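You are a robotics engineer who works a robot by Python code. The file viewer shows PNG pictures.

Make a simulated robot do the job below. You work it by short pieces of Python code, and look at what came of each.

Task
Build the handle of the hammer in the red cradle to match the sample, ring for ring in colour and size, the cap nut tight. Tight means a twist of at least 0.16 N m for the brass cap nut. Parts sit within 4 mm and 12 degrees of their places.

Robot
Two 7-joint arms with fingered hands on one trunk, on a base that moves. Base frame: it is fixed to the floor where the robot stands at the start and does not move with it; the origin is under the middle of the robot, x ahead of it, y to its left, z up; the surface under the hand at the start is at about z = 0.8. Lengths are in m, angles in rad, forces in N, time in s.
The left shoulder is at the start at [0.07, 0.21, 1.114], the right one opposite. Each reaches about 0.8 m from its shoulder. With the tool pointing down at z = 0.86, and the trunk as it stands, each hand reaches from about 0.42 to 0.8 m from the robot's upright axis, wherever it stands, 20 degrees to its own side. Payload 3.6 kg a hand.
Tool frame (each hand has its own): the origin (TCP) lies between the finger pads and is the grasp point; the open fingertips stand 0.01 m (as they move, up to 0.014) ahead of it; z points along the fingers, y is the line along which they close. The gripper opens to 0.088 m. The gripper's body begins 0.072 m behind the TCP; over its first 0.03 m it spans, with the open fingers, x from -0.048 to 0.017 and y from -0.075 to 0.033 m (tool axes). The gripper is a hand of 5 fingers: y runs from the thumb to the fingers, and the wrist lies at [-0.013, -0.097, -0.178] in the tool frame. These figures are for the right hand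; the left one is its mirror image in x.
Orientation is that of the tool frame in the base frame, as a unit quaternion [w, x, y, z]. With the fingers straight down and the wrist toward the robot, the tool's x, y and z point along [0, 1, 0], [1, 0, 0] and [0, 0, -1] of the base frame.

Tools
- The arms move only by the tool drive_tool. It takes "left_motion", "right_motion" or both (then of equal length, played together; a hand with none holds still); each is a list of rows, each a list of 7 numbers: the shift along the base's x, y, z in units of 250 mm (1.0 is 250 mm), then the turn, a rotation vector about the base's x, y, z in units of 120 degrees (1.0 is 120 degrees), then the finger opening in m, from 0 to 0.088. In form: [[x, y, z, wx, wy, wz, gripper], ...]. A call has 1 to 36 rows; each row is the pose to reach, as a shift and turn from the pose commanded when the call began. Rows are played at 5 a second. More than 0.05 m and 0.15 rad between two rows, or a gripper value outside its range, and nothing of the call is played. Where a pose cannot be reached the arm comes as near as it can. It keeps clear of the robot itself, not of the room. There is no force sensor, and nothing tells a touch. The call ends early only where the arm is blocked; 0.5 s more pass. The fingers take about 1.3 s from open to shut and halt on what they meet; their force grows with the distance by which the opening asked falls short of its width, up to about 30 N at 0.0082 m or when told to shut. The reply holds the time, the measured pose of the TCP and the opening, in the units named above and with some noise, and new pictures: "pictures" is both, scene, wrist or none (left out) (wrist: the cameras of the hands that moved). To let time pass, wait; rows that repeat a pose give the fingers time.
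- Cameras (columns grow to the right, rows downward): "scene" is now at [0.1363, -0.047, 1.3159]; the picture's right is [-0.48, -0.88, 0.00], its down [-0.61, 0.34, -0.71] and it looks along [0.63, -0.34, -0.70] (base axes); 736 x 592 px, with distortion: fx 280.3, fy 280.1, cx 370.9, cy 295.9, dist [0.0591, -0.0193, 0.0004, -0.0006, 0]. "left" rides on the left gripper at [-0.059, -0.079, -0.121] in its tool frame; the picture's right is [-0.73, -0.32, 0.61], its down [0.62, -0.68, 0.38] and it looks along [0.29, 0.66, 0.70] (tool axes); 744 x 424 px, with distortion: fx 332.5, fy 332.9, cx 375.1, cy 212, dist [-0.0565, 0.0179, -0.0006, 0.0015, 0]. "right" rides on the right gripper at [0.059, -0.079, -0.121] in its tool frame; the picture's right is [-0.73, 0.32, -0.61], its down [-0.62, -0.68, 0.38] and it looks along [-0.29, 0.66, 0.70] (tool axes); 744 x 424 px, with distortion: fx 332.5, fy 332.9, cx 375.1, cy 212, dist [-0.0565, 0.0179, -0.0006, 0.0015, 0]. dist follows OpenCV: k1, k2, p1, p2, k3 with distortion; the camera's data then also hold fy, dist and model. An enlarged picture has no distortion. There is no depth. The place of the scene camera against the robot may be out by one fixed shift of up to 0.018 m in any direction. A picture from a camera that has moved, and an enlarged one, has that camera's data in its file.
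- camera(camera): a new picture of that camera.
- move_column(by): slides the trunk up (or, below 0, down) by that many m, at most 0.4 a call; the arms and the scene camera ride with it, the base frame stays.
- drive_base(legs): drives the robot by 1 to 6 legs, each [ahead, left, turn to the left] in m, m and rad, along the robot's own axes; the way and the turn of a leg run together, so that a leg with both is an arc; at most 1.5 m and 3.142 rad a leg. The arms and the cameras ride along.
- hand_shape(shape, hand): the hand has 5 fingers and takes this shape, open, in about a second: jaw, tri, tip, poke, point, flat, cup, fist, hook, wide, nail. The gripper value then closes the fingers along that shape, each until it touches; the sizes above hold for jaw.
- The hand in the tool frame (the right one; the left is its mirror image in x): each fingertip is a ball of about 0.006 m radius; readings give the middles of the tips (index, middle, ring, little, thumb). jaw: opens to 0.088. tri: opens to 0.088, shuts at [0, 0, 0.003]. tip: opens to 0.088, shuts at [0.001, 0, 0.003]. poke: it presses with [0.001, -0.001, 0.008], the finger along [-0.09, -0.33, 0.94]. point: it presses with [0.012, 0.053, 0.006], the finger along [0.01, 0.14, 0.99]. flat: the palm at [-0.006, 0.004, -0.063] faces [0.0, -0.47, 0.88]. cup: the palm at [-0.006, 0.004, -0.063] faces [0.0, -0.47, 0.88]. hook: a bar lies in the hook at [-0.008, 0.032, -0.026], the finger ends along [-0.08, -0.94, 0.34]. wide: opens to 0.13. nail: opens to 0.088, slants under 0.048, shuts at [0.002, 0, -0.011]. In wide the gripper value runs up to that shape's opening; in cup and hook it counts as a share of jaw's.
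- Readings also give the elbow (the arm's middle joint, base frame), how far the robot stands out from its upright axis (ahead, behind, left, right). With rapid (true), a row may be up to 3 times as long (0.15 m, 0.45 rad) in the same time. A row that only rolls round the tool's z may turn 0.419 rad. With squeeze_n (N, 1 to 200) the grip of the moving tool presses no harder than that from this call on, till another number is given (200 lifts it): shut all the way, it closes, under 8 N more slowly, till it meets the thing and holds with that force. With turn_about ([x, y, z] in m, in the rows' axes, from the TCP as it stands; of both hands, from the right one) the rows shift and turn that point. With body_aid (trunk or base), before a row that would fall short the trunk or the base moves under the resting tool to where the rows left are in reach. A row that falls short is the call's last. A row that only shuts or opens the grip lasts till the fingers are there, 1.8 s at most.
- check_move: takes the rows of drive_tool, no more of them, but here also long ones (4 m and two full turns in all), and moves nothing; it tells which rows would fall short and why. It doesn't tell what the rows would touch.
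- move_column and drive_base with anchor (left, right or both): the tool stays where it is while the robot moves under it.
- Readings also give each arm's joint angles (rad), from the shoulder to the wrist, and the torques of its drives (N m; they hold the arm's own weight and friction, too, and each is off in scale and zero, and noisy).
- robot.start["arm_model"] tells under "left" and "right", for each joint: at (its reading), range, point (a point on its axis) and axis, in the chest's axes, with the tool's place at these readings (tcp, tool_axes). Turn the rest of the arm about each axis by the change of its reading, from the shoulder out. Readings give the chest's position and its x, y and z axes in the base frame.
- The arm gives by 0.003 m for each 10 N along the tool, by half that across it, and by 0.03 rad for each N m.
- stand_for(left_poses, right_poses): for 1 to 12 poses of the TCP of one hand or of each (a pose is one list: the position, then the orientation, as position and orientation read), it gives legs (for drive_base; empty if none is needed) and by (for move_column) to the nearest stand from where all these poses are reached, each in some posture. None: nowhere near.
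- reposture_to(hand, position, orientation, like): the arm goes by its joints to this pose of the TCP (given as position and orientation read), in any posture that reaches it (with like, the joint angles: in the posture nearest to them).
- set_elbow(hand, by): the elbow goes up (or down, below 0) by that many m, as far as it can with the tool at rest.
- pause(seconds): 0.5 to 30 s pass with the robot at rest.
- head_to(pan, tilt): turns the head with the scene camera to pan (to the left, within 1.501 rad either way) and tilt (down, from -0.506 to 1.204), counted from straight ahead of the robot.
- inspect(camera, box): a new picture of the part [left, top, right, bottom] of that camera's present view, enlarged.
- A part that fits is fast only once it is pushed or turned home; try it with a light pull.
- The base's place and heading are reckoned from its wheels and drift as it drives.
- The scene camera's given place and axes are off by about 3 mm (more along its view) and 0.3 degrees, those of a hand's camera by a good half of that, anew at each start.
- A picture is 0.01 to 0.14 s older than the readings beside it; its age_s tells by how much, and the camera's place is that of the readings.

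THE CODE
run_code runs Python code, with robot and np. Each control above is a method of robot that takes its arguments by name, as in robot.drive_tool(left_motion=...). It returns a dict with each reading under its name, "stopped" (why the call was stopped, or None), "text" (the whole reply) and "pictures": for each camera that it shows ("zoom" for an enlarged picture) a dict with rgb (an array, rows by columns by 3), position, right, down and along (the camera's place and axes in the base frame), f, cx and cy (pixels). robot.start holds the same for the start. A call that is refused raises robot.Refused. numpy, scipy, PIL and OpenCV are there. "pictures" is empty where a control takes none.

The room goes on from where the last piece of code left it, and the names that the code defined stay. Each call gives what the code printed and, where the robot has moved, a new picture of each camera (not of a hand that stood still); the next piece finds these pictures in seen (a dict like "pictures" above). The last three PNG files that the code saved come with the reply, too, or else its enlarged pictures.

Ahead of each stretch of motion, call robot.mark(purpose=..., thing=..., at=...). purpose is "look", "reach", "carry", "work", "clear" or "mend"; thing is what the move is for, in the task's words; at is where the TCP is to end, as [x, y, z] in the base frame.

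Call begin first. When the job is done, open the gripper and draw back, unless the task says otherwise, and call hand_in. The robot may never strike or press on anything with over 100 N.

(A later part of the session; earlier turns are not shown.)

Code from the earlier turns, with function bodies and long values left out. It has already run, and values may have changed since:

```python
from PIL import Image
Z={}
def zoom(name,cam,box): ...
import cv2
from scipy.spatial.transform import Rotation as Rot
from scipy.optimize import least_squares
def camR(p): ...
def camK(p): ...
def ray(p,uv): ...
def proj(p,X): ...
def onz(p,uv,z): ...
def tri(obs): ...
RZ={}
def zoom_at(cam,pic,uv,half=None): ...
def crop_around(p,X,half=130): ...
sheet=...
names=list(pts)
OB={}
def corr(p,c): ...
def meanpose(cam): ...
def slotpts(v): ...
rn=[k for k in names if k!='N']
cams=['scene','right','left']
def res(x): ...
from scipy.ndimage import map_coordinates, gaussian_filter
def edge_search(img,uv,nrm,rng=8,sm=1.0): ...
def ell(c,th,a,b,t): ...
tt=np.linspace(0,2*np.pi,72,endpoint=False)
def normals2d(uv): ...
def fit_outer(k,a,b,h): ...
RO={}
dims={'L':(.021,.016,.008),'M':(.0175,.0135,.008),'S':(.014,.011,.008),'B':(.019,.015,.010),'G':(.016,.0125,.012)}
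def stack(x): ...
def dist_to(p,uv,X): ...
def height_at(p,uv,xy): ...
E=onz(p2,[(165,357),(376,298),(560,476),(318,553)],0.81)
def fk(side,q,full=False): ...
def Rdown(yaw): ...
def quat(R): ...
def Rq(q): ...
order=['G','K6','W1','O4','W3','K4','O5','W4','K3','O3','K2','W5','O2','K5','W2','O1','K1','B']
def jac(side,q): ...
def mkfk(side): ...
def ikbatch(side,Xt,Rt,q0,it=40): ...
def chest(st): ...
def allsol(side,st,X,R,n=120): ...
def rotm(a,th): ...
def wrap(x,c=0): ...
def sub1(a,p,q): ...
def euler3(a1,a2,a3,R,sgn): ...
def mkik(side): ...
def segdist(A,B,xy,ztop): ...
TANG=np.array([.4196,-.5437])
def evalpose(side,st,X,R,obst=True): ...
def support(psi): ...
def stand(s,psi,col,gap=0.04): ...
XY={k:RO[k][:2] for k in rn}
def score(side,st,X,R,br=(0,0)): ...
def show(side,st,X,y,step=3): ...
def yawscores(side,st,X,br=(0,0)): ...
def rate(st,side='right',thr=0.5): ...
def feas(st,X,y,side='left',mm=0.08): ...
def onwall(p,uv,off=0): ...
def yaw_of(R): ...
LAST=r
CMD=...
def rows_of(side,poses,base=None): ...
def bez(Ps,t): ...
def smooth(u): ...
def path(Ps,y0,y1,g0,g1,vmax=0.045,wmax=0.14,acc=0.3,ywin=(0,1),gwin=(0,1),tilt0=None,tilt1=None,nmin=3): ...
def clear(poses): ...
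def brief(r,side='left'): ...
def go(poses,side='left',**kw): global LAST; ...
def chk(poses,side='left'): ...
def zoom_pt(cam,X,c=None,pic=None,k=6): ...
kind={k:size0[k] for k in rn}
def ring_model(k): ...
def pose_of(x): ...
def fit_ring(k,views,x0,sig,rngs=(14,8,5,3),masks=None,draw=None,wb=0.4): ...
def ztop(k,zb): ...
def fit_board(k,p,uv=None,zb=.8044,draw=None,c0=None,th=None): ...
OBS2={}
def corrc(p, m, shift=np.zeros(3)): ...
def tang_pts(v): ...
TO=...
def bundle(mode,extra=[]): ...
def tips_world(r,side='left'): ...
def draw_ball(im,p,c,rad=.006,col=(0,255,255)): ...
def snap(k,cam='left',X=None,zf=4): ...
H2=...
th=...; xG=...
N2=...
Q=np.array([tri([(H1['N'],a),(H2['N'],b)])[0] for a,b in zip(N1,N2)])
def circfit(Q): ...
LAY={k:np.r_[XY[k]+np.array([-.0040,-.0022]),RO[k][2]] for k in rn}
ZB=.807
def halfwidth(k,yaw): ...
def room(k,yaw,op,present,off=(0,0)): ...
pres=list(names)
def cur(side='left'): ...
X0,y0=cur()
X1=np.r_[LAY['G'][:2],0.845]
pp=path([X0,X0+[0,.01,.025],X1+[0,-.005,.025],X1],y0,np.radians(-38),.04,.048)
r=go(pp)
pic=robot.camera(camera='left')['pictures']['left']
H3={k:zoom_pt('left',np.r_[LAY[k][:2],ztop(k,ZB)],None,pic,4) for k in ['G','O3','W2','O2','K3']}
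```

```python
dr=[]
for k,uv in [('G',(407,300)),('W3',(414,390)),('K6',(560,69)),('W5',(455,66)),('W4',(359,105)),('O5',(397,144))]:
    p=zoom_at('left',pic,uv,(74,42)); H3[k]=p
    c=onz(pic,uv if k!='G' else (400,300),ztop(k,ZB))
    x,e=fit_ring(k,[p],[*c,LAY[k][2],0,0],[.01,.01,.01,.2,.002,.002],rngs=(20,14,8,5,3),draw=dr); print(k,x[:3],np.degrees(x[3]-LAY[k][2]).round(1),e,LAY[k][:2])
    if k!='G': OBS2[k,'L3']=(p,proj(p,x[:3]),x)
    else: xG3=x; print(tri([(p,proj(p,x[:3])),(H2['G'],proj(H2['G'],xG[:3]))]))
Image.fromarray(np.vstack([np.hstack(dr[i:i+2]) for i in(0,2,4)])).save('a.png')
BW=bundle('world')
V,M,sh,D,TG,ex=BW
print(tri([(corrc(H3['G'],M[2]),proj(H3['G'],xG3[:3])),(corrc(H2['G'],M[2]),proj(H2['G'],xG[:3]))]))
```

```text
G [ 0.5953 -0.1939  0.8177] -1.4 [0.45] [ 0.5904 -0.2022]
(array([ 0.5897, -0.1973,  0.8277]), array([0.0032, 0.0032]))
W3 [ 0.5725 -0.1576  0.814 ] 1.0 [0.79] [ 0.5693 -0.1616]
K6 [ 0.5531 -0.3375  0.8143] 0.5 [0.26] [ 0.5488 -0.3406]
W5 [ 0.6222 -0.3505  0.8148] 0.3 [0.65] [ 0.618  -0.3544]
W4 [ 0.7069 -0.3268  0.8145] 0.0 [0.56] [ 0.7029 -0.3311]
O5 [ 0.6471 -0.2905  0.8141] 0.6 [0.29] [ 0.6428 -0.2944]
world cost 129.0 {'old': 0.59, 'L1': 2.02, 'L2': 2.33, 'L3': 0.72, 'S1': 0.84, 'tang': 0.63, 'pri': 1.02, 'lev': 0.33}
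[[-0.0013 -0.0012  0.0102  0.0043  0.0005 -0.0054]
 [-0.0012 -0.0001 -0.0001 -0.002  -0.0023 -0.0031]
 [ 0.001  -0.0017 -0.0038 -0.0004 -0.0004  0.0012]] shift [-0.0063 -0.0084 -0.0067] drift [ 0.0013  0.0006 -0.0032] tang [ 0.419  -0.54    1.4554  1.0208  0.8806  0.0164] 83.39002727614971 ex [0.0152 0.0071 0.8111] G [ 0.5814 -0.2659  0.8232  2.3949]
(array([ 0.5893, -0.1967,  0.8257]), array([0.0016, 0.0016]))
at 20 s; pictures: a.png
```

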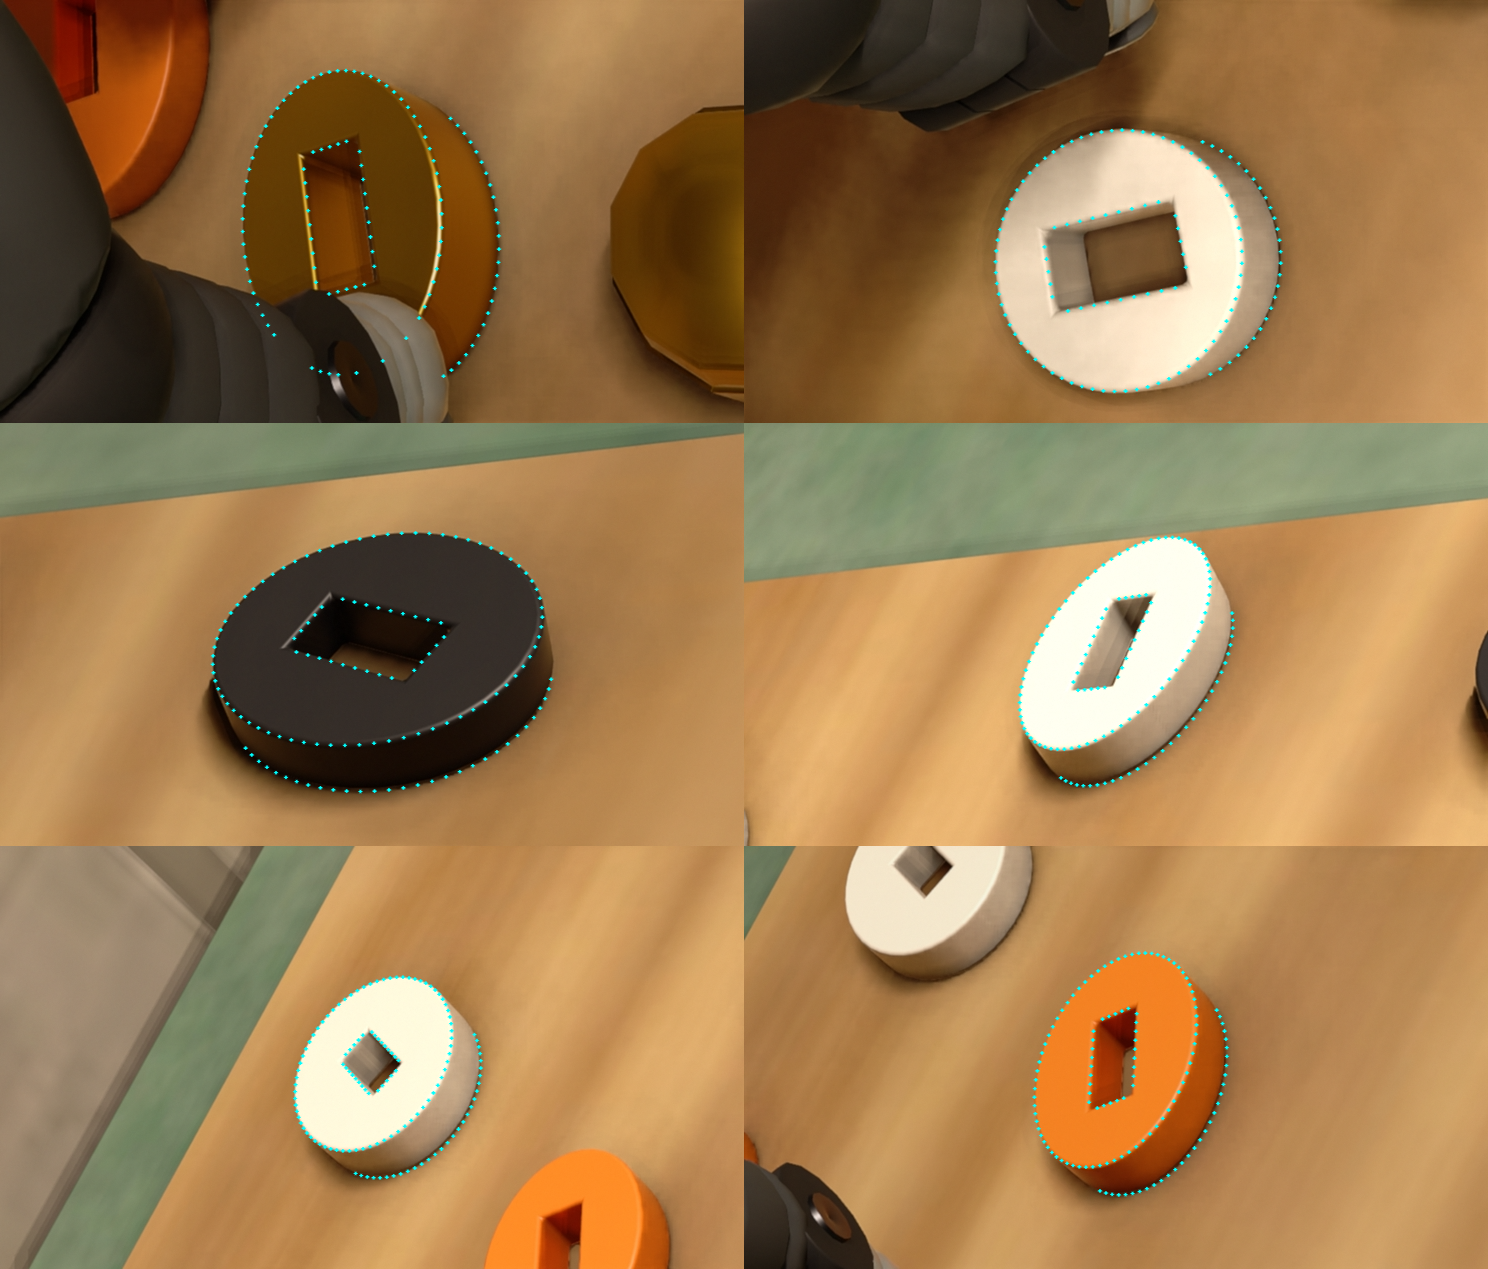

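```python
def bundle2():
    nr=len(rn); tags=sorted(set(t for _,t in OBS2 if t[0]=='L'))
    def unpack(x): return x[:4*nr].reshape(nr,4),x[4*nr:4*nr+18].reshape(3,6),x[4*nr+18:4*nr+21],x[4*nr+21:4*nr+24],x[4*nr+24:4*nr+30],x[4*nr+30:4*nr+34],x[4*nr+34:].reshape(-1,6)
    def world(X,ep,D):
        if ep==1: return X
        c=np.array([0,-.19,0]); return (X-c)@Rot.from_rotvec([0,0,D[2]]).as_matrix().T+c+[D[0],D[1],0]
    def camx(p,cam,M,sh): return corrc(p,M[cams.index(cam)],sh if cam=='scene' else np.zeros(3))
    def rf(x,parts=False):
        V,M,sh,D,TG,ex,PV=unpack(x); o={}
        o['old']=np.concatenate([(proj(camx(RZ[k,cam],cam,M,sh),world(slotpts([*V[rn.index(k)],ex[0],ex[1]]),0,D))-ob).ravel()/2.0 for (k,cam),ob in OB.items()])
        o['S1']=np.concatenate([(proj(camx(p,'scene',M,sh),V[rn.index(k)][:3])-uv)/1.5 for (k,t),(p,uv,xx) in OBS2.items() if t=='S1'])
        for i,tag in enumerate(tags):
            a=[]
            for (k,t),(p,uv,xx) in OBS2.items():
                if t!=tag: continue
                q=corrc(p,M[2]+PV[i]); X=V[rn.index(k)][:3]
                a+=[*(proj(q,X)-uv)/2.0,(np.linalg.norm(X-q['position'])/(np.linalg.norm(xx[:3]-p['position'])*(1+ex[3]))-1)/.004]
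            o[tag]=np.array(a)
        tp=tang_pts(TG)
        o['tang']=np.concatenate([(proj(camx(p,cam,M,sh),world(tp[n],ep,D))-uv)/3 for p,cam,ep,d in TO for n,uv in d.items()])
        o['pri']=np.r_[M[0]/([.002,.002,.005]+[.004]*3),M[1]/([.0012,.0012,.003]+[.002]*3),M[2]/([.0012,.0012,.003]+[.002]*3),sh/.01,D/[.01,.01,.02],(ex[3]+.004)/.01,(PV/([.0005]*3+[.002]*3)).ravel()]
        o['lev']=np.array([(V[i,2]-ztop(k,ex[2]))/.0002 for i,k in enumerate(rn)])
        return o if parts else np.concatenate(list(o.values()))
    V,M,sh,D,TG,ex=BW
    s=least_squares(rf,np.r_[V.ravel(),M.ravel(),sh,D,TG,ex,0,np.zeros(6*len(tags))],x_scale=1e-3); V,M,sh,D,TG,ex,PV=unpack(s.x)
    print('cost',round(s.cost,1),{k:round(float(np.sqrt(np.mean(v**2))),2) for k,v in rf(s.x,True).items()})
    print(M,'shift',sh,'drift',D,'tang',TG,np.degrees(TG[2]),'ex',ex,'\n',PV)
    return V,M,sh,D,TG,ex,PV
B2=bundle2(); V,M,sh,D,TG,ex,PV=B2
def fixL(p,X):
    # a point fitted with the stated camera and nominal ring size -> corrected
    q=corrc(p,M[2]); Xc=camR(p)@(X-p['position'])*(1+ex[3]); return q['position']+camR(q).T@Xc
gx=fixL(H3['G'],xG3[:3]); print('G',gx,'W3',fixL(H3['W3'],OBS2['W3','L3'][2][:3]),V[rn.index('W3')])
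for k in rn:
    if k!='G': LAY[k]=np.r_[V[rn.index(k)][:2],RO[k][2]+.003]
LAY['G']=np.r_[gx[:2],xG3[3]]; ZB=ex[2]
LAY['N'][:2]=circfit(onz(corrc(H2['N'],M[2]),N2,ZB+.012))[:2]; print(LAY['N'])
for y in range(-60,-9,5):
    yy=np.radians(y); print(y,[room('G',yy,op,names,(0,o)) for op,o in[(.047,0),(.040,0),(.040,.001),(.038,.001)]])
```

```text
cost 65.8 {'old': 0.44, 'S1': 0.57, 'L1': 0.66, 'L2': 0.48, 'L3': 0.33, 'tang': 0.52, 'pri': 0.75, 'lev': 0.18}
[[-0.0002 -0.0003  0.0065  0.0047  0.0008 -0.0053]
 [-0.0012 -0.0002 -0.0004 -0.0015 -0.0017 -0.0027]
 [ 0.0005 -0.0014 -0.004   0.0005 -0.0005  0.0006]] shift [-0.0029 -0.0085 -0.0083] drift [ 0.0012  0.0008 -0.0031] tang [ 0.4192 -0.54    1.4562  1.0213  0.8811  0.0163] 83.43258036223841 ex [ 0.0152  0.0071  0.8115 -0.0159] 
 [[ 0.0007  0.0002  0.0002 -0.0004  0.0014 -0.0008]
 [-0.0006 -0.     -0.0004 -0.0001 -0.0012  0.0013]
 [ 0.0002 -0.0005  0.0005  0.0008  0.0005  0.0004]]
G [ 0.5909 -0.1948  0.8232] W3 [ 0.5685 -0.1591  0.8195] [ 0.5687 -0.16    0.8195 -2.4894]
[ 0.5504 -0.2066  0.    ]
-60 [(-7.0, 'W3'), (-3.7, 'W3'), (-2.7, 'W3'), (-1.7, 'W3')]
-55 [(-7.0, 'W3'), (-3.7, 'W3'), (-2.7, 'W3'), (-1.7, 'W3')]
-50 [(-6.6, 'W3'), (-3.3, 'W3'), (-2.4, 'W3'), (-1.4, 'W3')]
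-45 [(-5.5, 'W3'), (-2.4, 'W3'), (-1.6, 'W3'), (-0.7, 'W3')]
-40 [(-3.9, 'W3'), (-1.2, 'W3'), (-0.4, 'W3'), (0.4, 'W3')]
-35 [(-1.9, 'W3'), (0.3, 'W3'), (0.6, 'O3'), (1.3, 'O3')]
-30 [(-2.4, 'O3'), (0.2, 'O3'), (-0.6, 'O3'), (0.2, 'O3')]
-25 [(-3.6, 'O3'), (-0.6, 'O3'), (-1.4, 'O3'), (-0.6, 'O3')]
-20 [(-4.1, 'O3'), (-1.0, 'O3'), (-1.9, 'O3'), (-1.0, 'O3')]
-15 [(-4.4, 'O3'), (-0.9, 'O3'), (-1.9, 'O3'), (-0.9, 'O3')]
-10 [(-3.9, 'O3'), (-1.1, 'N'), (-1.4, 'O3'), (-0.5, 'N')]
at 20 s; pictures: none, as the robot has not moved
```

```python
for y in list(range(-165,-74,5))+list(range(0,61,10)):
    yy=np.radians(y); w=2*halfwidth('G',yy)
    print(y,'off minor',round((y-np.degrees(LAY['G'][2])+180)%180-90),round(w,4),[room('G',yy,w+m,names) for m in(.010,.007,.005)],'place',round(y+83.4-np.degrees(LAY['G'][2])))
ST=(-0.0035,-0.197,-0.869,0.10)
for y in (-130,-140,-150,-160,-170,-180): print(y,feas(ST,[*TANG,1.06],y,mm=.03),feas(ST,[*TANG,1.0],y,mm=.03))
```

```text
-165 off minor -18 0.0258 [(-5.0, 'N'), (-4.1, 'N'), (-3.4, 'N')] place -205
-160 off minor -13 0.0254 [(-5.2, 'N'), (-4.4, 'N'), (-3.7, 'N')] place -200
-155 off minor -8 0.0252 [(-5.5, 'N'), (-5.0, 'N'), (-4.4, 'N')] place -195
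-150 off minor -3 0.025 [(-5.5, 'N'), (-5.2, 'N'), (-4.7, 'N')] place -190
-145 off minor 2 0.025 [(-5.5, 'N'), (-5.1, 'N'), (-4.6, 'N')] place -185
-140 off minor 7 0.0251 [(-5.3, 'N'), (-4.8, 'N'), (-4.2, 'N')] place -180
-135 off minor 12 0.0253 [(-4.5, 'N'), (-3.9, 'N'), (-3.5, 'N')] place -175
-130 off minor 17 0.0257 [(-3.1, 'N'), (-2.6, 'N'), (-2.2, 'N')] place -170
-125 off minor 22 0.0261 [(-1.2, 'N'), (-0.9, 'N'), (-0.6, 'N')] place -165
-120 off minor 27 0.0266 [(1.1, 'N'), (1.2, 'N'), (1.3, 'N')] place -160
-115 off minor 32 0.0271 [(3.5, 'N'), (3.5, 'N'), (3.5, 'N')] place -155
-110 off minor 37 0.0277 [(6.1, 'N'), (5.9, 'N'), (5.8, 'N')] place -150
-105 off minor 42 0.0283 [(8.8, 'N'), (8.5, 'N'), (8.3, 'N')] place -145
-100 off minor 47 0.0289 [(9.2, 'W3'), (9.6, 'W3'), (9.9, 'W3')] place -140
-95 off minor 52 0.0295 [(6.9, 'W3'), (7.5, 'W3'), (7.8, 'W3')] place -135
-90 off minor 57 0.0301 [(4.6, 'W3'), (5.3, 'W3'), (5.8, 'W3')] place -130
-85 off minor 62 0.0306 [(2.5, 'W3'), (3.3, 'W3'), (3.9, 'W3')] place -125
-80 off minor 67 0.031 [(0.4, 'W3'), (1.4, 'W3'), (2.1, 'W3')] place -120
-75 off minor 72 0.0314 [(-1.4, 'W3'), (-0.3, 'W3'), (0.5, 'W3')] place -115
0 off minor -33 0.0273 [(-4.2, 'N'), (-3.6, 'N'), (-3.1, 'N')] place -40
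10 off minor -23 0.0262 [(-5.0, 'N'), (-4.8, 'N'), (-4.4, 'N')] place -30
20 off minor -13 0.0254 [(-5.0, 'N'), (-4.8, 'N'), (-4.4, 'N')] place -20
30 off minor -3 0.025 [(-4.3, 'N'), (-3.6, 'N'), (-3.1, 'N')] place -10
40 off minor 7 0.0251 [(-1.4, 'N'), (-0.8, 'N'), (-0.3, 'N')] place 0
50 off minor 17 0.0257 [(2.9, 'N'), (3.2, 'N'), (3.5, 'N')] place 10
60 off minor 27 0.0266 [(7.8, 'N'), (7.9, 'N'), (7.9, 'N')] place 20
-130 (50, 115, np.float64(1.55), np.float64(0.096), np.float64(0.167), np.float64(0.54)) (50, 120, np.float64(1.55), np.float64(0.055), np.float64(0.115), np.float64(0.59))
-140 (55, 105, np.float64(1.46), np.float64(0.117), np.float64(0.167), np.float64(0.43)) (50, 115, np.float64(1.46), np.float64(0.066), np.float64(0.115), np.float64(0.49))
-150 (55, 100, np.float64(1.36), np.float64(0.126), np.float64(0.167), np.float64(0.3)) (55, 105, np.float64(1.36), np.float64(0.084), np.float64(0.115), np.float64(0.39))
-160 (55, 85, np.float64(1.26), np.float64(0.15), np.float64(0.167), np.float64(0.19)) (55, 95, np.float64(1.26), np.float64(0.1), np.float64(0.115), np.float64(0.28))
-170 (55, 65, np.float64(1.16), np.float64(0.167), np.float64(0.167), np.float64(0.08)) (55, 80, np.float64(1.16), np.float64(0.115), np.float64(0.115), np.float64(0.16))
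-180 None (50, 55, np.float64(1.06), np.float64(0.115), np.float64(0.115), np.float64(0.05))
at 20 s; pictures: none, as the robot has not moved
```

```python
def err(side='left'): return np.array(LAST[side+'_position'])-CMD[side][0]
def line(X0,X1,R,g,steps):
    s=np.cumsum(steps)/np.sum(steps); return [(X0+(X1-X0)*u,R,g) for u in s]
X0,y0=cur(); e0=np.array([0,-.0013,-.0015])
Xg=np.r_[LAY['G'][:2],0.8207]-e0; Xa=Xg+[0,0,.026]
robot.mark(purpose='reach',thing='brass ring',at=list(map(float,Xg)))
pp=path([X0,Xa+[0,0,.006],Xa],y0,np.radians(-100),.048,.040)
pp+=line(Xa,Xg,pp[-1][1],.040,[3,4,3,2,1])
print(len(pp),chk(pp)); r=go(pp); print(r['left_fingertips'],r['left_joint torques'])
def look(X=None,kL=3,kS=12,name='a.png'):
    X=np.array(LAST['left_position']) if X is None else X
    a=zoom_pt('left',X,None,None,kL); ps=robot.camera(camera='scene')['pictures']['scene']
    uv=proj(corrc(ps,M[0],sh),X); b=zoom_at('scene',ps,uv,(736/2/kS,592/2/kS))
    im=Image.new('RGB',(744+736,589)); im.paste(Image.fromarray(a['rgb']),(0,0)); im.paste(Image.fromarray(b['rgb']),(744,0)); im.save(name)
    return a,b
a,b=look()
```

```text
17 every row is in reach
t 24.0 stop None pos [0.5919, -0.1947, 0.8215] err mm [ 1.  -1.2 -0.7] rot err [-0.0018  0.0022  0.0023] yaw -99.9 gap 0.0404
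   q [1.244, 1.524, -1.957, 1.543, 2.498, -0.606, -1.564] elbow [0.4602, 0.0544, 1.1895] chest [-0.0025, -0.1968, 1.2128]
[[-0.0077, 0.0257, 0.0031], [0.0069, 0.0264, 0.0032], [0.0214, -0.0064, -0.0462], [0.0299, -0.0071, -0.0518], [-0.0001, -0.0271, 0.002]] [7.05, 3.17, 5.49, 0.47, 0.88, 0.09, -0.4]
at 24 s; pictures: scene, left, a.png
```

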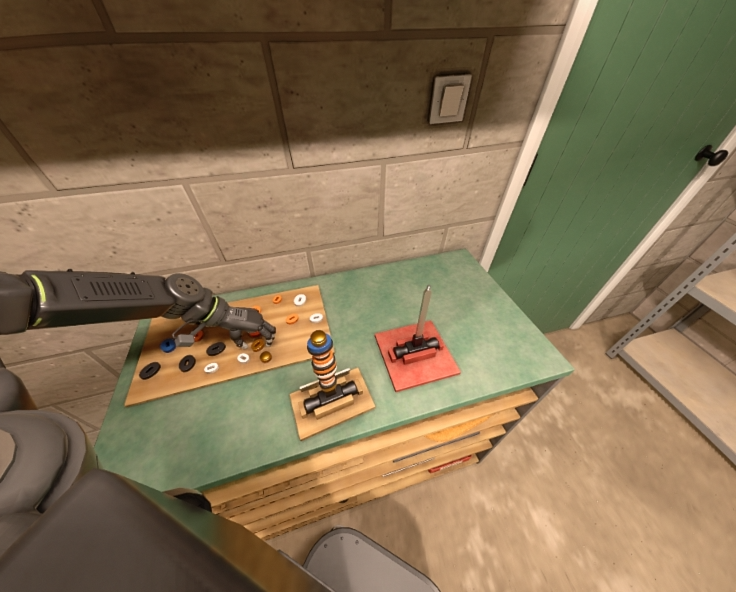

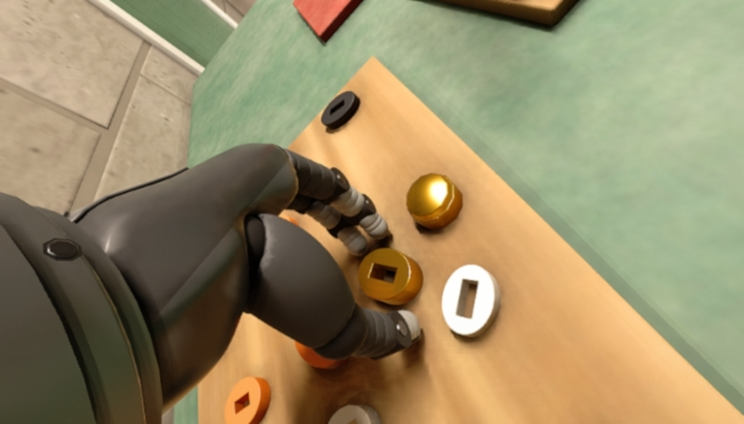

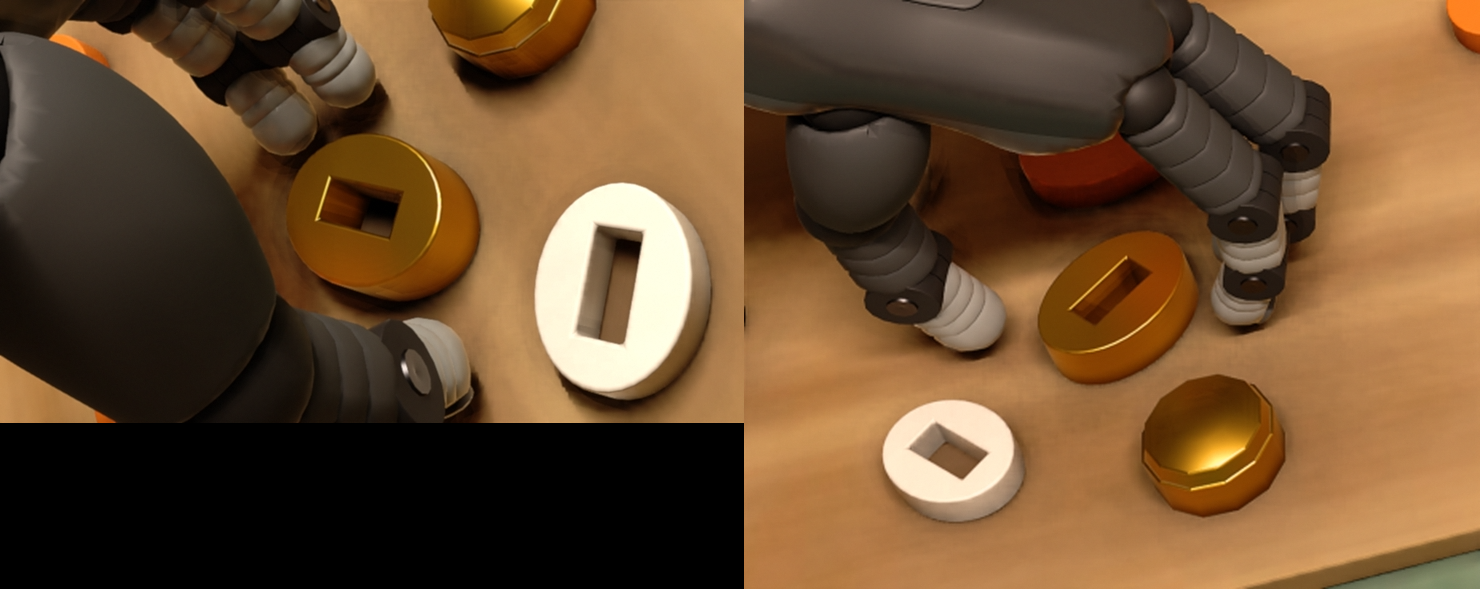

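```python
SCL=1+ex[3]
dims0=dict(dims); dims={k:tuple(np.array(v)*(SCL if k!='N' else 1)) for k,v in dims0.items()}; SL,SWD=.0152,.0071
def cL(p): return corrc(p,M[2])
def cS(p): return corrc(p,M[0],sh)
def intool(r,X,R=None):
    Rt=Rq(r['left_orientation']); return Rt.T@(X-np.array(r['left_position']))
x,e=fit_ring('G',[cL(a)],[*LAY['G'][:2],ZB+.012,LAY['G'][2],0,0],[.01,.01,.01,.2,.002,.002]); print('before',x[:3],np.degrees(x[3]),e,intool(LAST,x[:3]))
X0,y0=cur(); R0=CMD['left'][1]
r=go([(X0,R0,0.0)],squeeze_n=12); print(r['left_fingertips'],r['left_joint torques'])
a,b=look()
dr=[]; x,e=fit_ring('G',[cL(a)],x,[.01,.01,.01,.2,.02,.02],rngs=(20,14,8,5,3),draw=dr); print('after',x[:3],np.degrees(x[3:]),e,intool(LAST,x[:3])); xin=x
Image.fromarray(dr[0]).save('b.png')
```

```text
before [ 0.5917 -0.1954  0.8237] 123.76771744346094 [0.39] [-0.0001  0.0007 -0.0022]
t 25.5 stop None pos [0.5919, -0.1944, 0.8213] err mm [ 1.  -0.9 -0.9] rot err [-0.0018  0.0022  0.0023] yaw -99.9 gap 0.0213
   q [1.244, 1.524, -1.957, 1.543, 2.498, -0.604, -1.564] elbow [0.4602, 0.0544, 1.1895] chest [-0.0025, -0.1967, 1.2128]
[[-0.0069, 0.0135, 0.0029], [0.0073, 0.0166, 0.0027], [0.0217, -0.0058, -0.0491], [0.0307, -0.0071, -0.0544], [-0.0002, -0.0191, 0.0022]] [7.29, 3.15, 5.91, 0.66, 0.8, 0.05, -0.39]
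after [ 0.5915 -0.1936  0.8237] [126.7422   0.941   -0.2353] [0.58] [-0.0006 -0.0007 -0.0024]
at 25 s; pictures: scene, left, a.png, b.png
```

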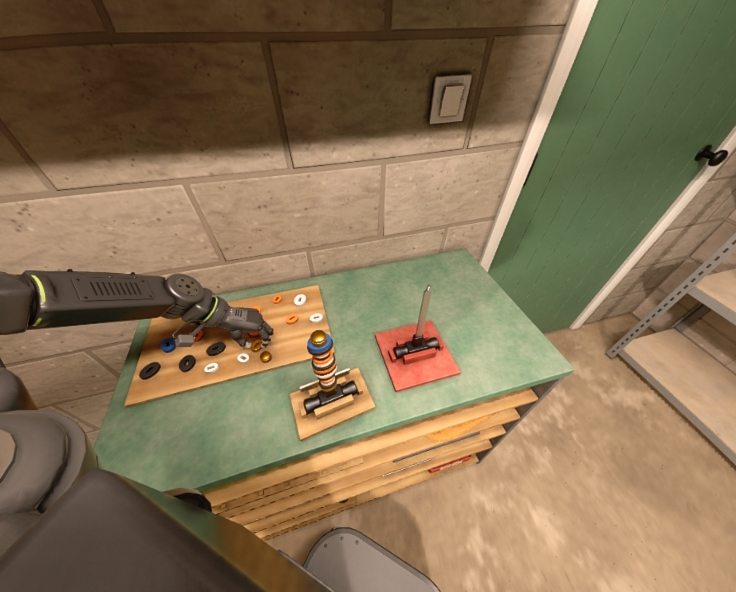

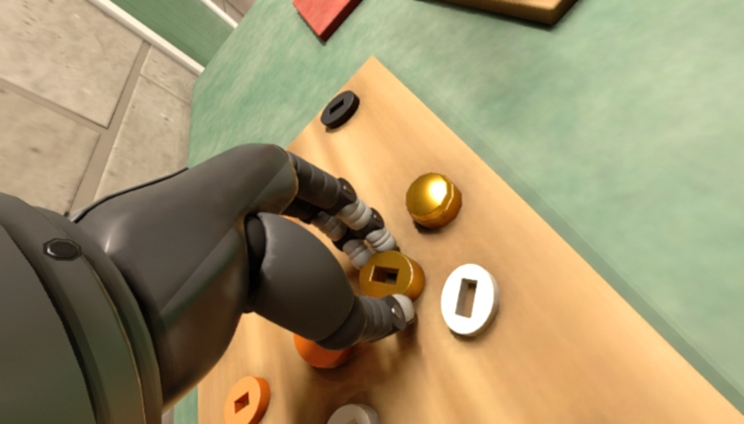

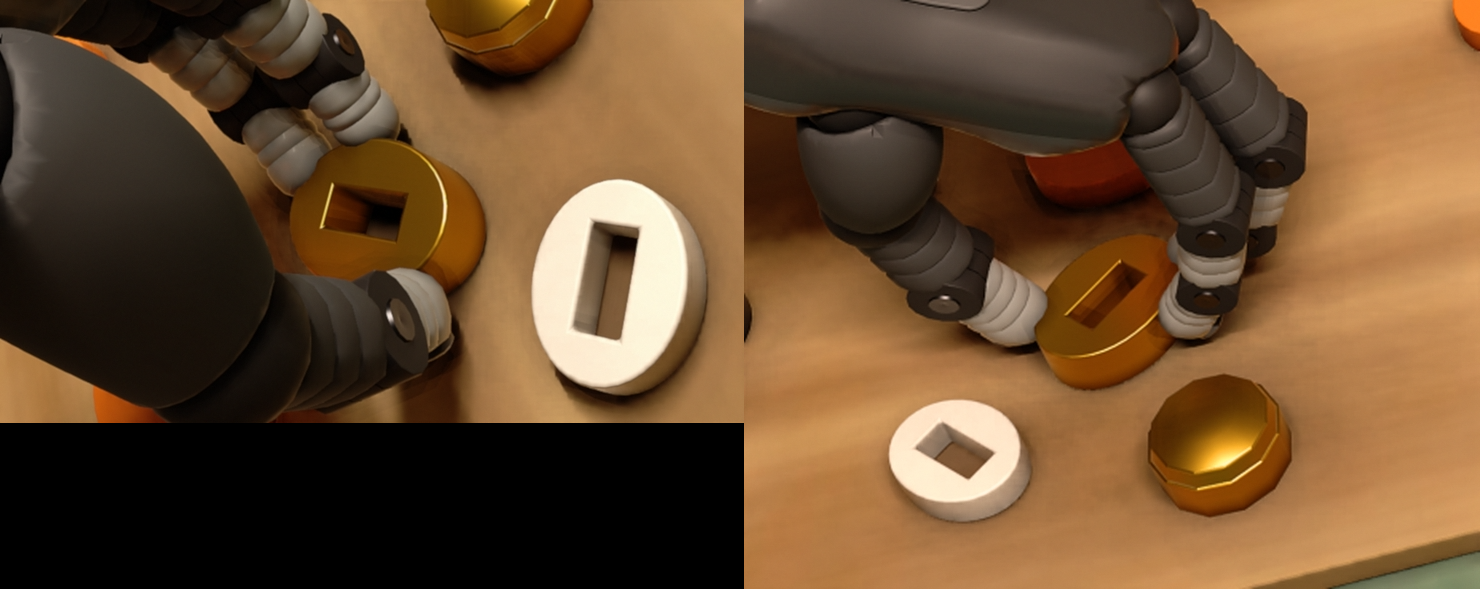

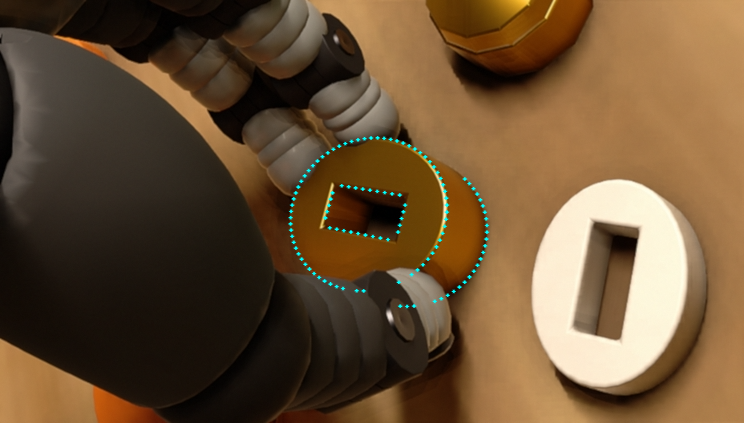

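```python
TANG=TG[:2].copy(); TYAW=TG[2]; ZTOP=TG[3]+TG[5]; SAMP=np.array([.388,-.314])
def carry_path(X0,y0,X1,y1,g=0.0,tilt1=None):
    R0=Rdown(y0); Xa=X0+[0,0,.012]
    pp=[(X0+[0,0,.004],R0,g),(Xa,R0,g)]
    mid=np.r_[X1[:2]+[.075,.06],X1[2]+.045]
    pp+=path([Xa,Xa+[0,0,.13],mid,X1+[.0,.0,.04],X1],y0,y1,g,g,ywin=(.04,.92),acc=.33,tilt1=tilt1)
    return pp
X0,y0=cur(); y1=y0+wrap(TYAW-xin[3]); X1=np.r_[TANG,1.076]-err()
pp=carry_path(X0,y0,X1,y1); print(np.degrees(y1),len(pp),clear(pp),chk(pp+[(X1-[0,0,.07],pp[-1][1],0)]))
robot.mark(purpose='carry',thing='brass ring',at=[*map(float,TANG),1.005])
r=go(pp); print(r['left_fingertips'],r['left_joint torques'])
a,b=look(np.r_[TANG,1.052],4,12)
```

```text
-143.30965009164058 17 [0.095 0.029] every row is in reach
t 30.2 stop None pos [0.4175, -0.5397, 1.075] err mm [-0.7 -0.6 -1.9] rot err [0.0045 0.0045 0.004 ] yaw -143.1 gap 0.0185
   q [1.714, 0.693, -1.655, 1.478, 2.189, -1.175, -0.939] elbow [0.4964, -0.1973, 1.2458] chest [-0.004, -0.1989, 1.2118]
[[-0.0069, 0.0135, 0.0029], [0.0072, 0.0143, 0.0026], [0.0217, -0.0031, -0.0551], [0.0306, -0.0038, -0.0589], [0.0003, -0.0173, 0.001]] [17.19, -0.32, 7.49, 0.44, 0.94, 0.29, -0.34]
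at 30 s; pictures: scene, left, a.png
```

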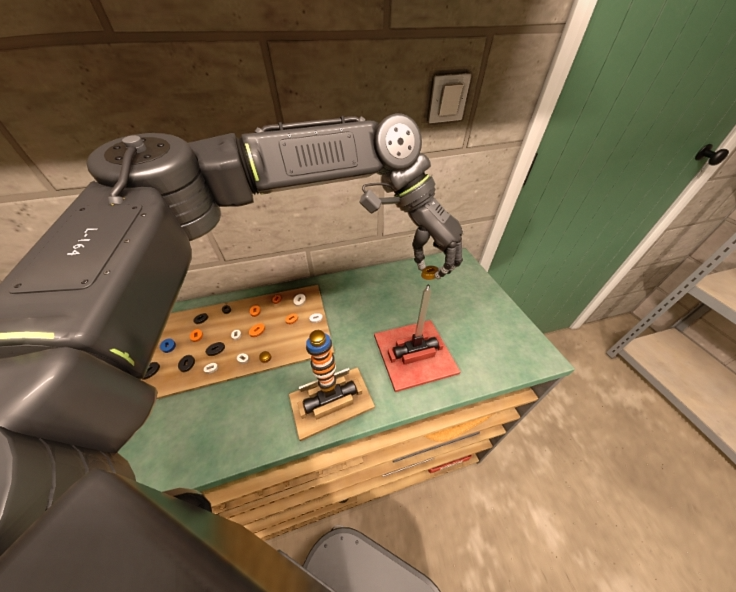

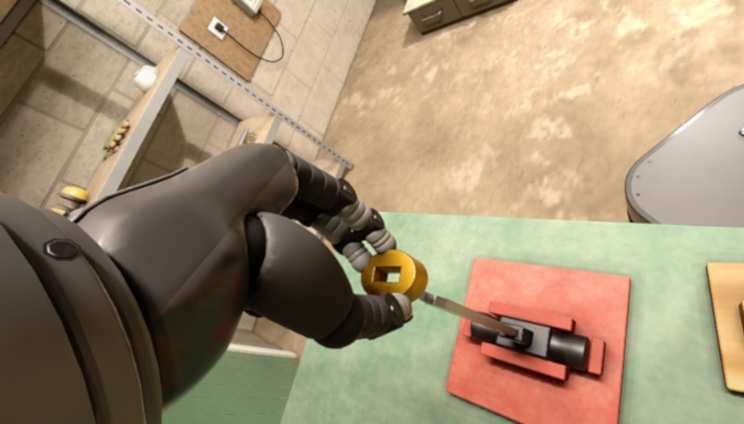

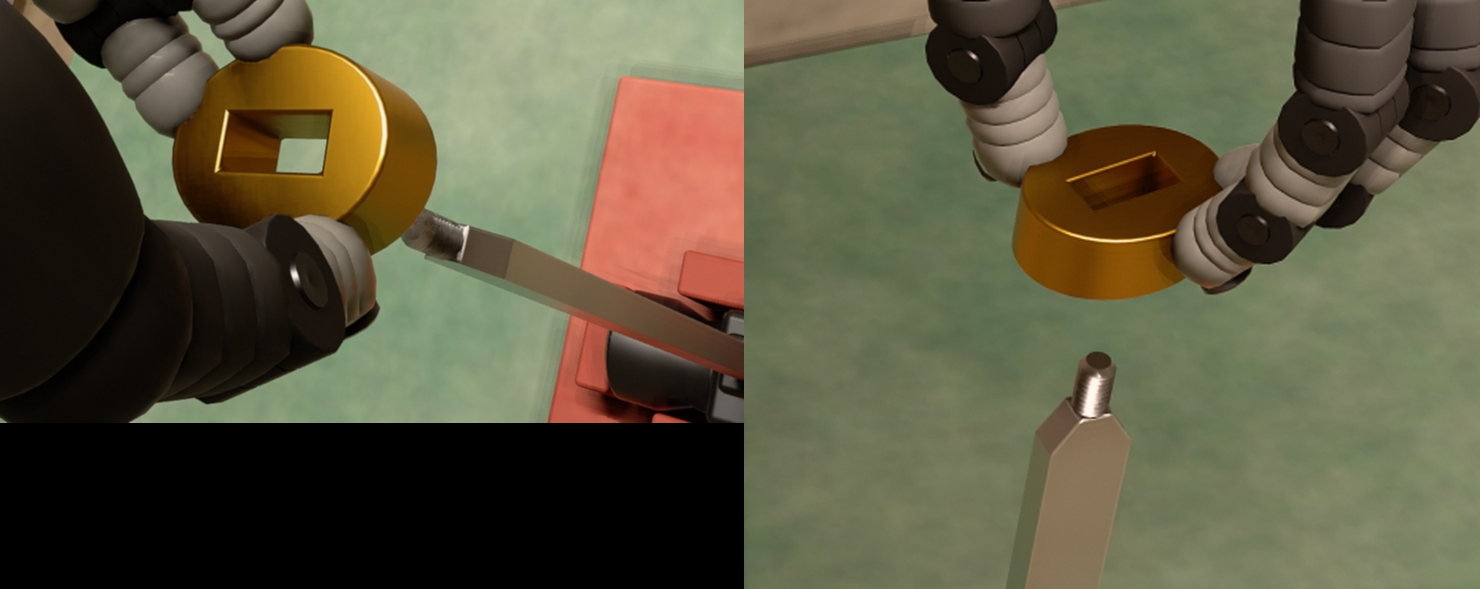

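```python
TD=dict(w=.0140,t=.0060,tap=.0064,wt=.006,rs=.0025,hs=.0163)
def tang_edges(x,td,cam,L=.03):
    c=np.array(x[:3]); R=Rot.from_rotvec([0,0,x[3]]).as_matrix(); v=R.T@(cam-c); w,t,tap,wt=td['w']/2,td['t']/2,td['tap'],td['wt']/2
    P=[];T=[]
    def seg(a,b,n):
        a=np.array(a);b=np.array(b)
        for u in np.linspace(.15,.85,n): P.append(a+(b-a)*u); T.append((b-a)/np.linalg.norm(b-a))
    for su in(1,-1):
        nt=np.array([su*tap,0,w-wt]); vt=nt@v>0; vs=su*v[0]>0.005
        for sn in(1,-1):
            vf=sn*v[1]>0.003
            if vs or vf: seg([su*w,sn*t,0],[su*w,sn*t,-L],12)
            if vt or vf: seg([su*w,sn*t,0],[su*wt,sn*t,tap],6)
        if vs or vt: seg([su*w,-t,0],[su*w,t,0],6)
    h=np.array([-v[1],v[0],0]); h/=np.linalg.norm(h)
    for s in(1,-1): seg(s*h*td['rs']+[0,0,tap+.002],s*h*td['rs']+[0,0,td['hs']-.002],4)
    return np.array(P)@R.T+c,np.array(T)@R.T
def fit_tang(views,x0,sig,rngs=(14,8,5,3),free=[],draw=None,L=.03):
    x=np.r_[x0,[TD[f] for f in free]]; x0=x.copy(); sig=np.r_[sig,[.001]*len(free)]
    imgs=[gaussian_filter(np.sqrt(p['rgb'].astype(float))*16,(1,1,0)) for p in views]
    def mod(x,p):
        td=dict(TD); td.update(zip(free,x[4:])); 
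        Pw,T=tang_edges(x,td,p['position']+(x[:3]-x0[:3]),L); uv=proj(p,Pw); d=proj(p,Pw+1e-4*T)-uv; n=np.c_[d[:,1],-d[:,0]]; return uv,n/np.linalg.norm(n,axis=1)[:,None]
    for rg in rngs:
        T=[]
        for p,img in zip(views,imgs):
            uv,n=mod(x,p); e,g=edge_search(img,uv,n,rg); T.append((p,e,n,(g>0.8)*1.))
        s=least_squares(lambda x:np.concatenate([np.sum((mod(x,p)[0]-e)*n,1)*w for p,e,n,w in T]+[(x-x0)/sig]),x,loss='cauchy',f_scale=max(1,rg/4),x_scale=np.r_[[1e-3]*3,.05,[1e-3]*len(free)]); x=s.x
    if draw is not None:
        for p,e,n,w in T:
            im=p['rgb'].copy()
            for u,ww in zip(mod(x,p)[0],w): cv2.circle(im,tuple(int(round(t*16)) for t in u),18,(0,255,255) if ww else (255,0,0),-1,cv2.LINE_AA,4)
            draw.append(im)
    return x,[round(float(np.median(np.abs(np.sum((mod(x,p)[0]-e)*n,1)[w>0]))),2) for p,e,n,w in T]
pa,pb=cL(a),cS(b)
print('shoulder lb,lf tri',tri([(pa,(507,277)),(pb,(1035-744,434))]),tri([(pa,(514,240)),(pb,(1052-744,456))]))
s1=tri([(pa,(507,277)),(pb,(1035-744,434))])[0]; s2=tri([(pa,(514,240)),(pb,(1052-744,456))])[0]
c0=(s1+s2)/2-.007*np.array([np.cos(TYAW),np.sin(TYAW),0]); print(c0)
dr=[]
xt,e=fit_tang([pb],np.r_[c0,TYAW],[.003,.003,.003,.003],free=['w','t','tap','wt','rs'],draw=dr); print('S',xt,np.degrees(xt[3]),e)
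xt,e=fit_tang([pa],np.r_[c0,TYAW],[.003,.003,.003,.003],free=['w','t','tap','wt','rs'],draw=dr); print('L',xt,np.degrees(xt[3]),e)
cr=tri([(pa,(273,142)),(pb,(1125-744,181))]); print(cr)
Q=onz(pa,[(226,110),(333,110),(324,175),(215,171)],cr[0][2]); th=np.arctan2(*((Q[1]+Q[2]-Q[0]-Q[3])[1::-1]))%np.pi; print(np.degrees(th))
for v in ([pa],[pb]):
    x,e=fit_ring('G',v,[*cr[0],th,0,0],[.003,.003,.003,.2,.2,.2],rngs=(20,14,8,5,3),draw=dr); print(x[:3],np.degrees(x[3:]),e)
def sheet(ims,name,cols=2):
    W=max(i.shape[1] for i in ims); rows=[ims[i:i+cols] for i in range(0,len(ims),cols)]; Hs=[max(i.shape[0] for i in r) for r in rows]
    im=Image.new('RGB',(W*cols,sum(Hs))); y=0
    for r,h in zip(rows,Hs):
        for j,i in enumerate(r): im.paste(Image.fromarray(i),(j*W,y))
        y+=h
    im.save(name)
sheet([dr[1],dr[0],dr[2],dr[3]],'a.png')
```

```text
shoulder lb,lf tri (array([ 0.422 , -0.5329,  1.0223]), array([0.0003, 0.0003])) (array([ 0.4166, -0.5325,  1.0224]), array([0.0002, 0.0002]))
[ 0.4185 -0.5396  1.0224]
S [ 0.4186 -0.5393  1.0222  1.4351  0.014   0.0058  0.0063  0.006   0.0028] 82.22361191542493 [0.2]
Traceback (most recent call last):
  File "code38", line 41, in <module>
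    xt,e=fit_tang([pa],np.r_[c0,TYAW],[.003,.003,.003,.003],free=['w','t','tap','wt','rs'],draw=dr); print('L',xt,np.degrees(xt[3]),e)
         ~~~~~~~~^^^^^^^^^^^^^^^^^^^^^^^^^^^^^^^^^^^^^^^^^^^^^^^^^^^^^^^^^^^^^^^^^^^^^^^^^^^^^^^^^^
  File "code38", line 28, in fit_tang
    s=least_squares(lambda x:np.concatenate([np.sum((mod(x,p)[0]-e)*n,1)*w for p,e,n,w in T]+[(x-x0)/sig]),x,loss='cauchy',f_scale=max(1,rg/4),x_scale=np.r_[[1e-3]*3,.05,[1e-3]*len(free)]); x=s.x
  File "code38", line 28, in <lambda>
    s=least_squares(lambda x:np.concatenate([np.sum((mod(x,p)[0]-e)*n,1)*w for p,e,n,w in T]+[(x-x0)/sig]),x,loss='cauchy',f_scale=max(1,rg/4),x_scale=np.r_[[1e-3]*3,.05,[1e-3]*len(free)]); x=s.x
                                                     ~~~~~~~~~~~^~
ValueError: operands could not be broadcast together with shapes (68,2) (80,2)
at 30 s; pictures: none, as the robot has not moved
```

```python
def fit_tang(views,x0,sig,rngs=(14,8,5,3),free=[],draw=None,L=.03,masks=None):
    x=np.r_[x0,[TD[f] for f in free]]; x0=x.copy(); sig=np.r_[sig,[.001]*len(free)]
    imgs=[gaussian_filter(np.sqrt(p['rgb'].astype(float))*16,(1,1,0)) for p in views]
    R0=Rot.from_rotvec([0,0,x0[3]]).as_matrix()
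    P0s=[tang_edges(np.zeros(4),TD,R0.T@(p['position']-x0[:3]),L) for p in views]
    def mod(x,i):
        p=views[i]; td=dict(TD); td.update(zip(free,x[4:])); R=Rot.from_rotvec([0,0,x[3]]).as_matrix()
        Pl,Tl=tang_edges(np.zeros(4),td,R0.T@(p['position']-x0[:3]),L) if free else P0s[i]
        Pw=Pl@R.T+x[:3]; uv=proj(p,Pw); d=proj(p,Pw+1e-4*Tl@R.T)-uv; n=np.c_[d[:,1],-d[:,0]]; return uv,n/np.linalg.norm(n,axis=1)[:,None]
    for rg in rngs:
        T=[]
        for i,img in enumerate(imgs):
            uv,n=mod(x,i); e,g=edge_search(img,uv,n,rg); w=(g>0.8)*1.
            if masks is not None and masks[i] is not None: w=w*masks[i](uv)
            T.append((i,e,n,w))
        s=least_squares(lambda x:np.concatenate([np.sum((mod(x,i)[0]-e)*n,1)*w for i,e,n,w in T]+[(x-x0)/sig]),x,loss='cauchy',f_scale=max(1,rg/4),x_scale=np.r_[[1e-3]*3,.05,[1e-3]*len(free)]); x=s.x
    if draw is not None:
        for i,e,n,w in T:
            im=views[i]['rgb'].copy()
            for u,ww in zip(mod(x,i)[0],w): cv2.circle(im,tuple(int(round(t*16)) for t in u),18,(0,255,255) if ww else (255,0,0),-1,cv2.LINE_AA,4)
            draw.append(im)
    return x,[round(float(np.median(np.abs(np.sum((mod(x,i)[0]-e)*n,1)[w>0]))),2) for i,e,n,w in T]
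def sheet(ims,name,cols=2):
    W=max(i.shape[1] for i in ims); rows=[ims[i:i+cols] for i in range(0,len(ims),cols)]; Hs=[max(i.shape[0] for i in r) for r in rows]
    im=Image.new('RGB',(W*cols,sum(Hs))); y=0
    for r,h in zip(rows,Hs):
        for j,i in enumerate(r): im.paste(Image.fromarray(i),(j*W,y))
        y+=h
    im.save(name)
dr=[]
xt,e=fit_tang([pb],np.r_[c0,TYAW],[.003,.003,.003,.003],free=['w','t','tap','wt','rs'],draw=dr); print('S',xt,np.degrees(xt[3]),e)
xt,e=fit_tang([pa],np.r_[c0,TYAW],[.003,.003,.003,.003],free=['w','t','tap','wt','rs'],draw=dr); print('L',xt,np.degrees(xt[3]),e)
cr=tri([(pa,(273,142)),(pb,(1125-744,181))]); print(cr)
Q=onz(pa,[(226,110),(333,110),(324,175),(215,171)],cr[0][2]); th=np.arctan2(*((Q[1]+Q[2]-Q[0]-Q[3])[1::-1]))%np.pi; print(np.degrees(th))
for v in ([pa],[pb]):
    x,e=fit_ring('G',v,[*cr[0],th,0,0],[.003,.003,.003,.2,.2,.2],rngs=(20,14,8,5,3),draw=dr); print(x[:3],np.degrees(x[3:]),e)
sheet([dr[1],dr[0],dr[2],dr[3]],'a.png')
# cradle edges for the tang's heading
E=onz(pa,[(618,78),(548,420)],.815); print(np.degrees(np.arctan2(*(E[1]-E[0])[1::-1]))%90)
pf=cS(Z['S_foot']); E=onz(pf,[(202,462),(586,363),(222,512),(610,407)],.84); print(np.degrees(np.arctan2(*(E[1]-E[0])[1::-1]))%180,np.degrees(np.arctan2(*(E[3]-E[2])[1::-1]))%180)
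```

```text
S [ 0.4186 -0.5393  1.0222  1.4348  0.014   0.0058  0.0063  0.006   0.0028] 82.20996580060215 [0.2]
Traceback (most recent call last):
  File "code39", line 32, in <module>
    xt,e=fit_tang([pa],np.r_[c0,TYAW],[.003,.003,.003,.003],free=['w','t','tap','wt','rs'],draw=dr); print('L',xt,np.degrees(xt[3]),e)
         ~~~~~~~~^^^^^^^^^^^^^^^^^^^^^^^^^^^^^^^^^^^^^^^^^^^^^^^^^^^^^^^^^^^^^^^^^^^^^^^^^^^^^^^^^^
  File "code39", line 16, in fit_tang
    s=least_squares(lambda x:np.concatenate([np.sum((mod(x,i)[0]-e)*n,1)*w for i,e,n,w in T]+[(x-x0)/sig]),x,loss='cauchy',f_scale=max(1,rg/4),x_scale=np.r_[[1e-3]*3,.05,[1e-3]*len(free)]); x=s.x
  File "code39", line 16, in <lambda>
    s=least_squares(lambda x:np.concatenate([np.sum((mod(x,i)[0]-e)*n,1)*w for i,e,n,w in T]+[(x-x0)/sig]),x,loss='cauchy',f_scale=max(1,rg/4),x_scale=np.r_[[1e-3]*3,.05,[1e-3]*len(free)]); x=s.x
                                                     ~~~~~~~~~~~^~
ValueError: operands could not be broadcast together with shapes (68,2) (80,2)
at 30 s; pictures: none, as the robot has not moved
```

```python
def tang_edges(x,td,v,L=.03):
    w,t,tap,wt=td['w']/2,td['t']/2,td['tap'],td['wt']/2
    P=[];T=[]
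    def seg(a,b,n):
        a=np.array(a);b=np.array(b)
        for u in np.linspace(.15,.85,n): P.append(a+(b-a)*u); T.append((b-a)/np.linalg.norm(b-a))
    for su in(1,-1):
        vt=np.array([su*.0063,0,.004])@v>5e-5; vs=su*v[0]>0.008
        for sn in(1,-1):
            vf=sn*v[1]>0.004
            if vs or vf: seg([su*w,sn*t,0],[su*w,sn*t,-L],12)
            if vt or vf: seg([su*w,sn*t,0],[su*wt,sn*t,tap],6)
        if vs or vt: seg([su*w,-t,0],[su*w,t,0],6)
    h=np.array([-v[1],v[0],0]); h/=np.linalg.norm(h)
    for s in(1,-1): seg(s*h*td['rs']+[0,0,tap+.002],s*h*td['rs']+[0,0,td['hs']-.002],4)
    return np.array(P),np.array(T)
TD.update(w=.014,t=.0058,tap=.0063,wt=.006,rs=.0028)
dr=[]
xt,e=fit_tang([pb],np.r_[c0,TYAW],[.003,.003,.003,.003],free=['w','t','tap','wt','rs'],draw=dr); print('S',xt,np.degrees(xt[3]),e)
xt,e=fit_tang([pa],np.r_[c0,TYAW],[.003,.003,.003,.003],free=['w','t','tap','wt','rs'],draw=dr); print('L',xt,np.degrees(xt[3]),e)
cr=tri([(pa,(273,142)),(pb,(1125-744,181))]); print(cr)
Q=onz(pa,[(226,110),(333,110),(324,175),(215,171)],cr[0][2]); th=np.arctan2(*((Q[1]+Q[2]-Q[0]-Q[3])[1::-1]))%np.pi; print(np.degrees(th))
for v in ([pa],[pb]):
    x,e=fit_ring('G',v,[*cr[0],th,0,0],[.003,.003,.003,.2,.2,.2],rngs=(20,14,8,5,3),draw=dr); print(x[:3],np.degrees(x[3:]),e)
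sheet([dr[1],dr[0],dr[2],dr[3]],'a.png')
E=onz(pa,[(618,78),(548,420)],.815); print(np.degrees(np.arctan2(*(E[1]-E[0])[1::-1]))%90)
pf=cS(Z['S_foot']); E=onz(pf,[(202,462),(586,363),(222,512),(610,407)],.84); print(np.degrees(np.arctan2(*(E[1]-E[0])[1::-1]))%180,np.degrees(np.arctan2(*(E[3]-E[2])[1::-1]))%180)
```

```text
S [ 0.4186 -0.5393  1.0222  1.4357  0.014   0.0058  0.0063  0.006   0.0029] 82.25992991375551 [0.2]
L [ 0.4178 -0.5397  1.0222  1.2364  0.0132  0.0073  0.0059  0.0056  0.0037] 70.83831341591261 [0.31]
(array([ 0.4166, -0.5361,  1.0782]), array([0.0004, 0.0004]))
90.772822320438
[ 0.4162 -0.5376  1.0767] [91.7571 -0.5973 -0.9175] [0.59]
[ 0.4218 -0.5399  1.0724] [90.2361 -1.1244  0.2163] [0.48]
82.62846623101123
82.17480722496646 82.71459637856059
at 30 s; pictures: a.png
```

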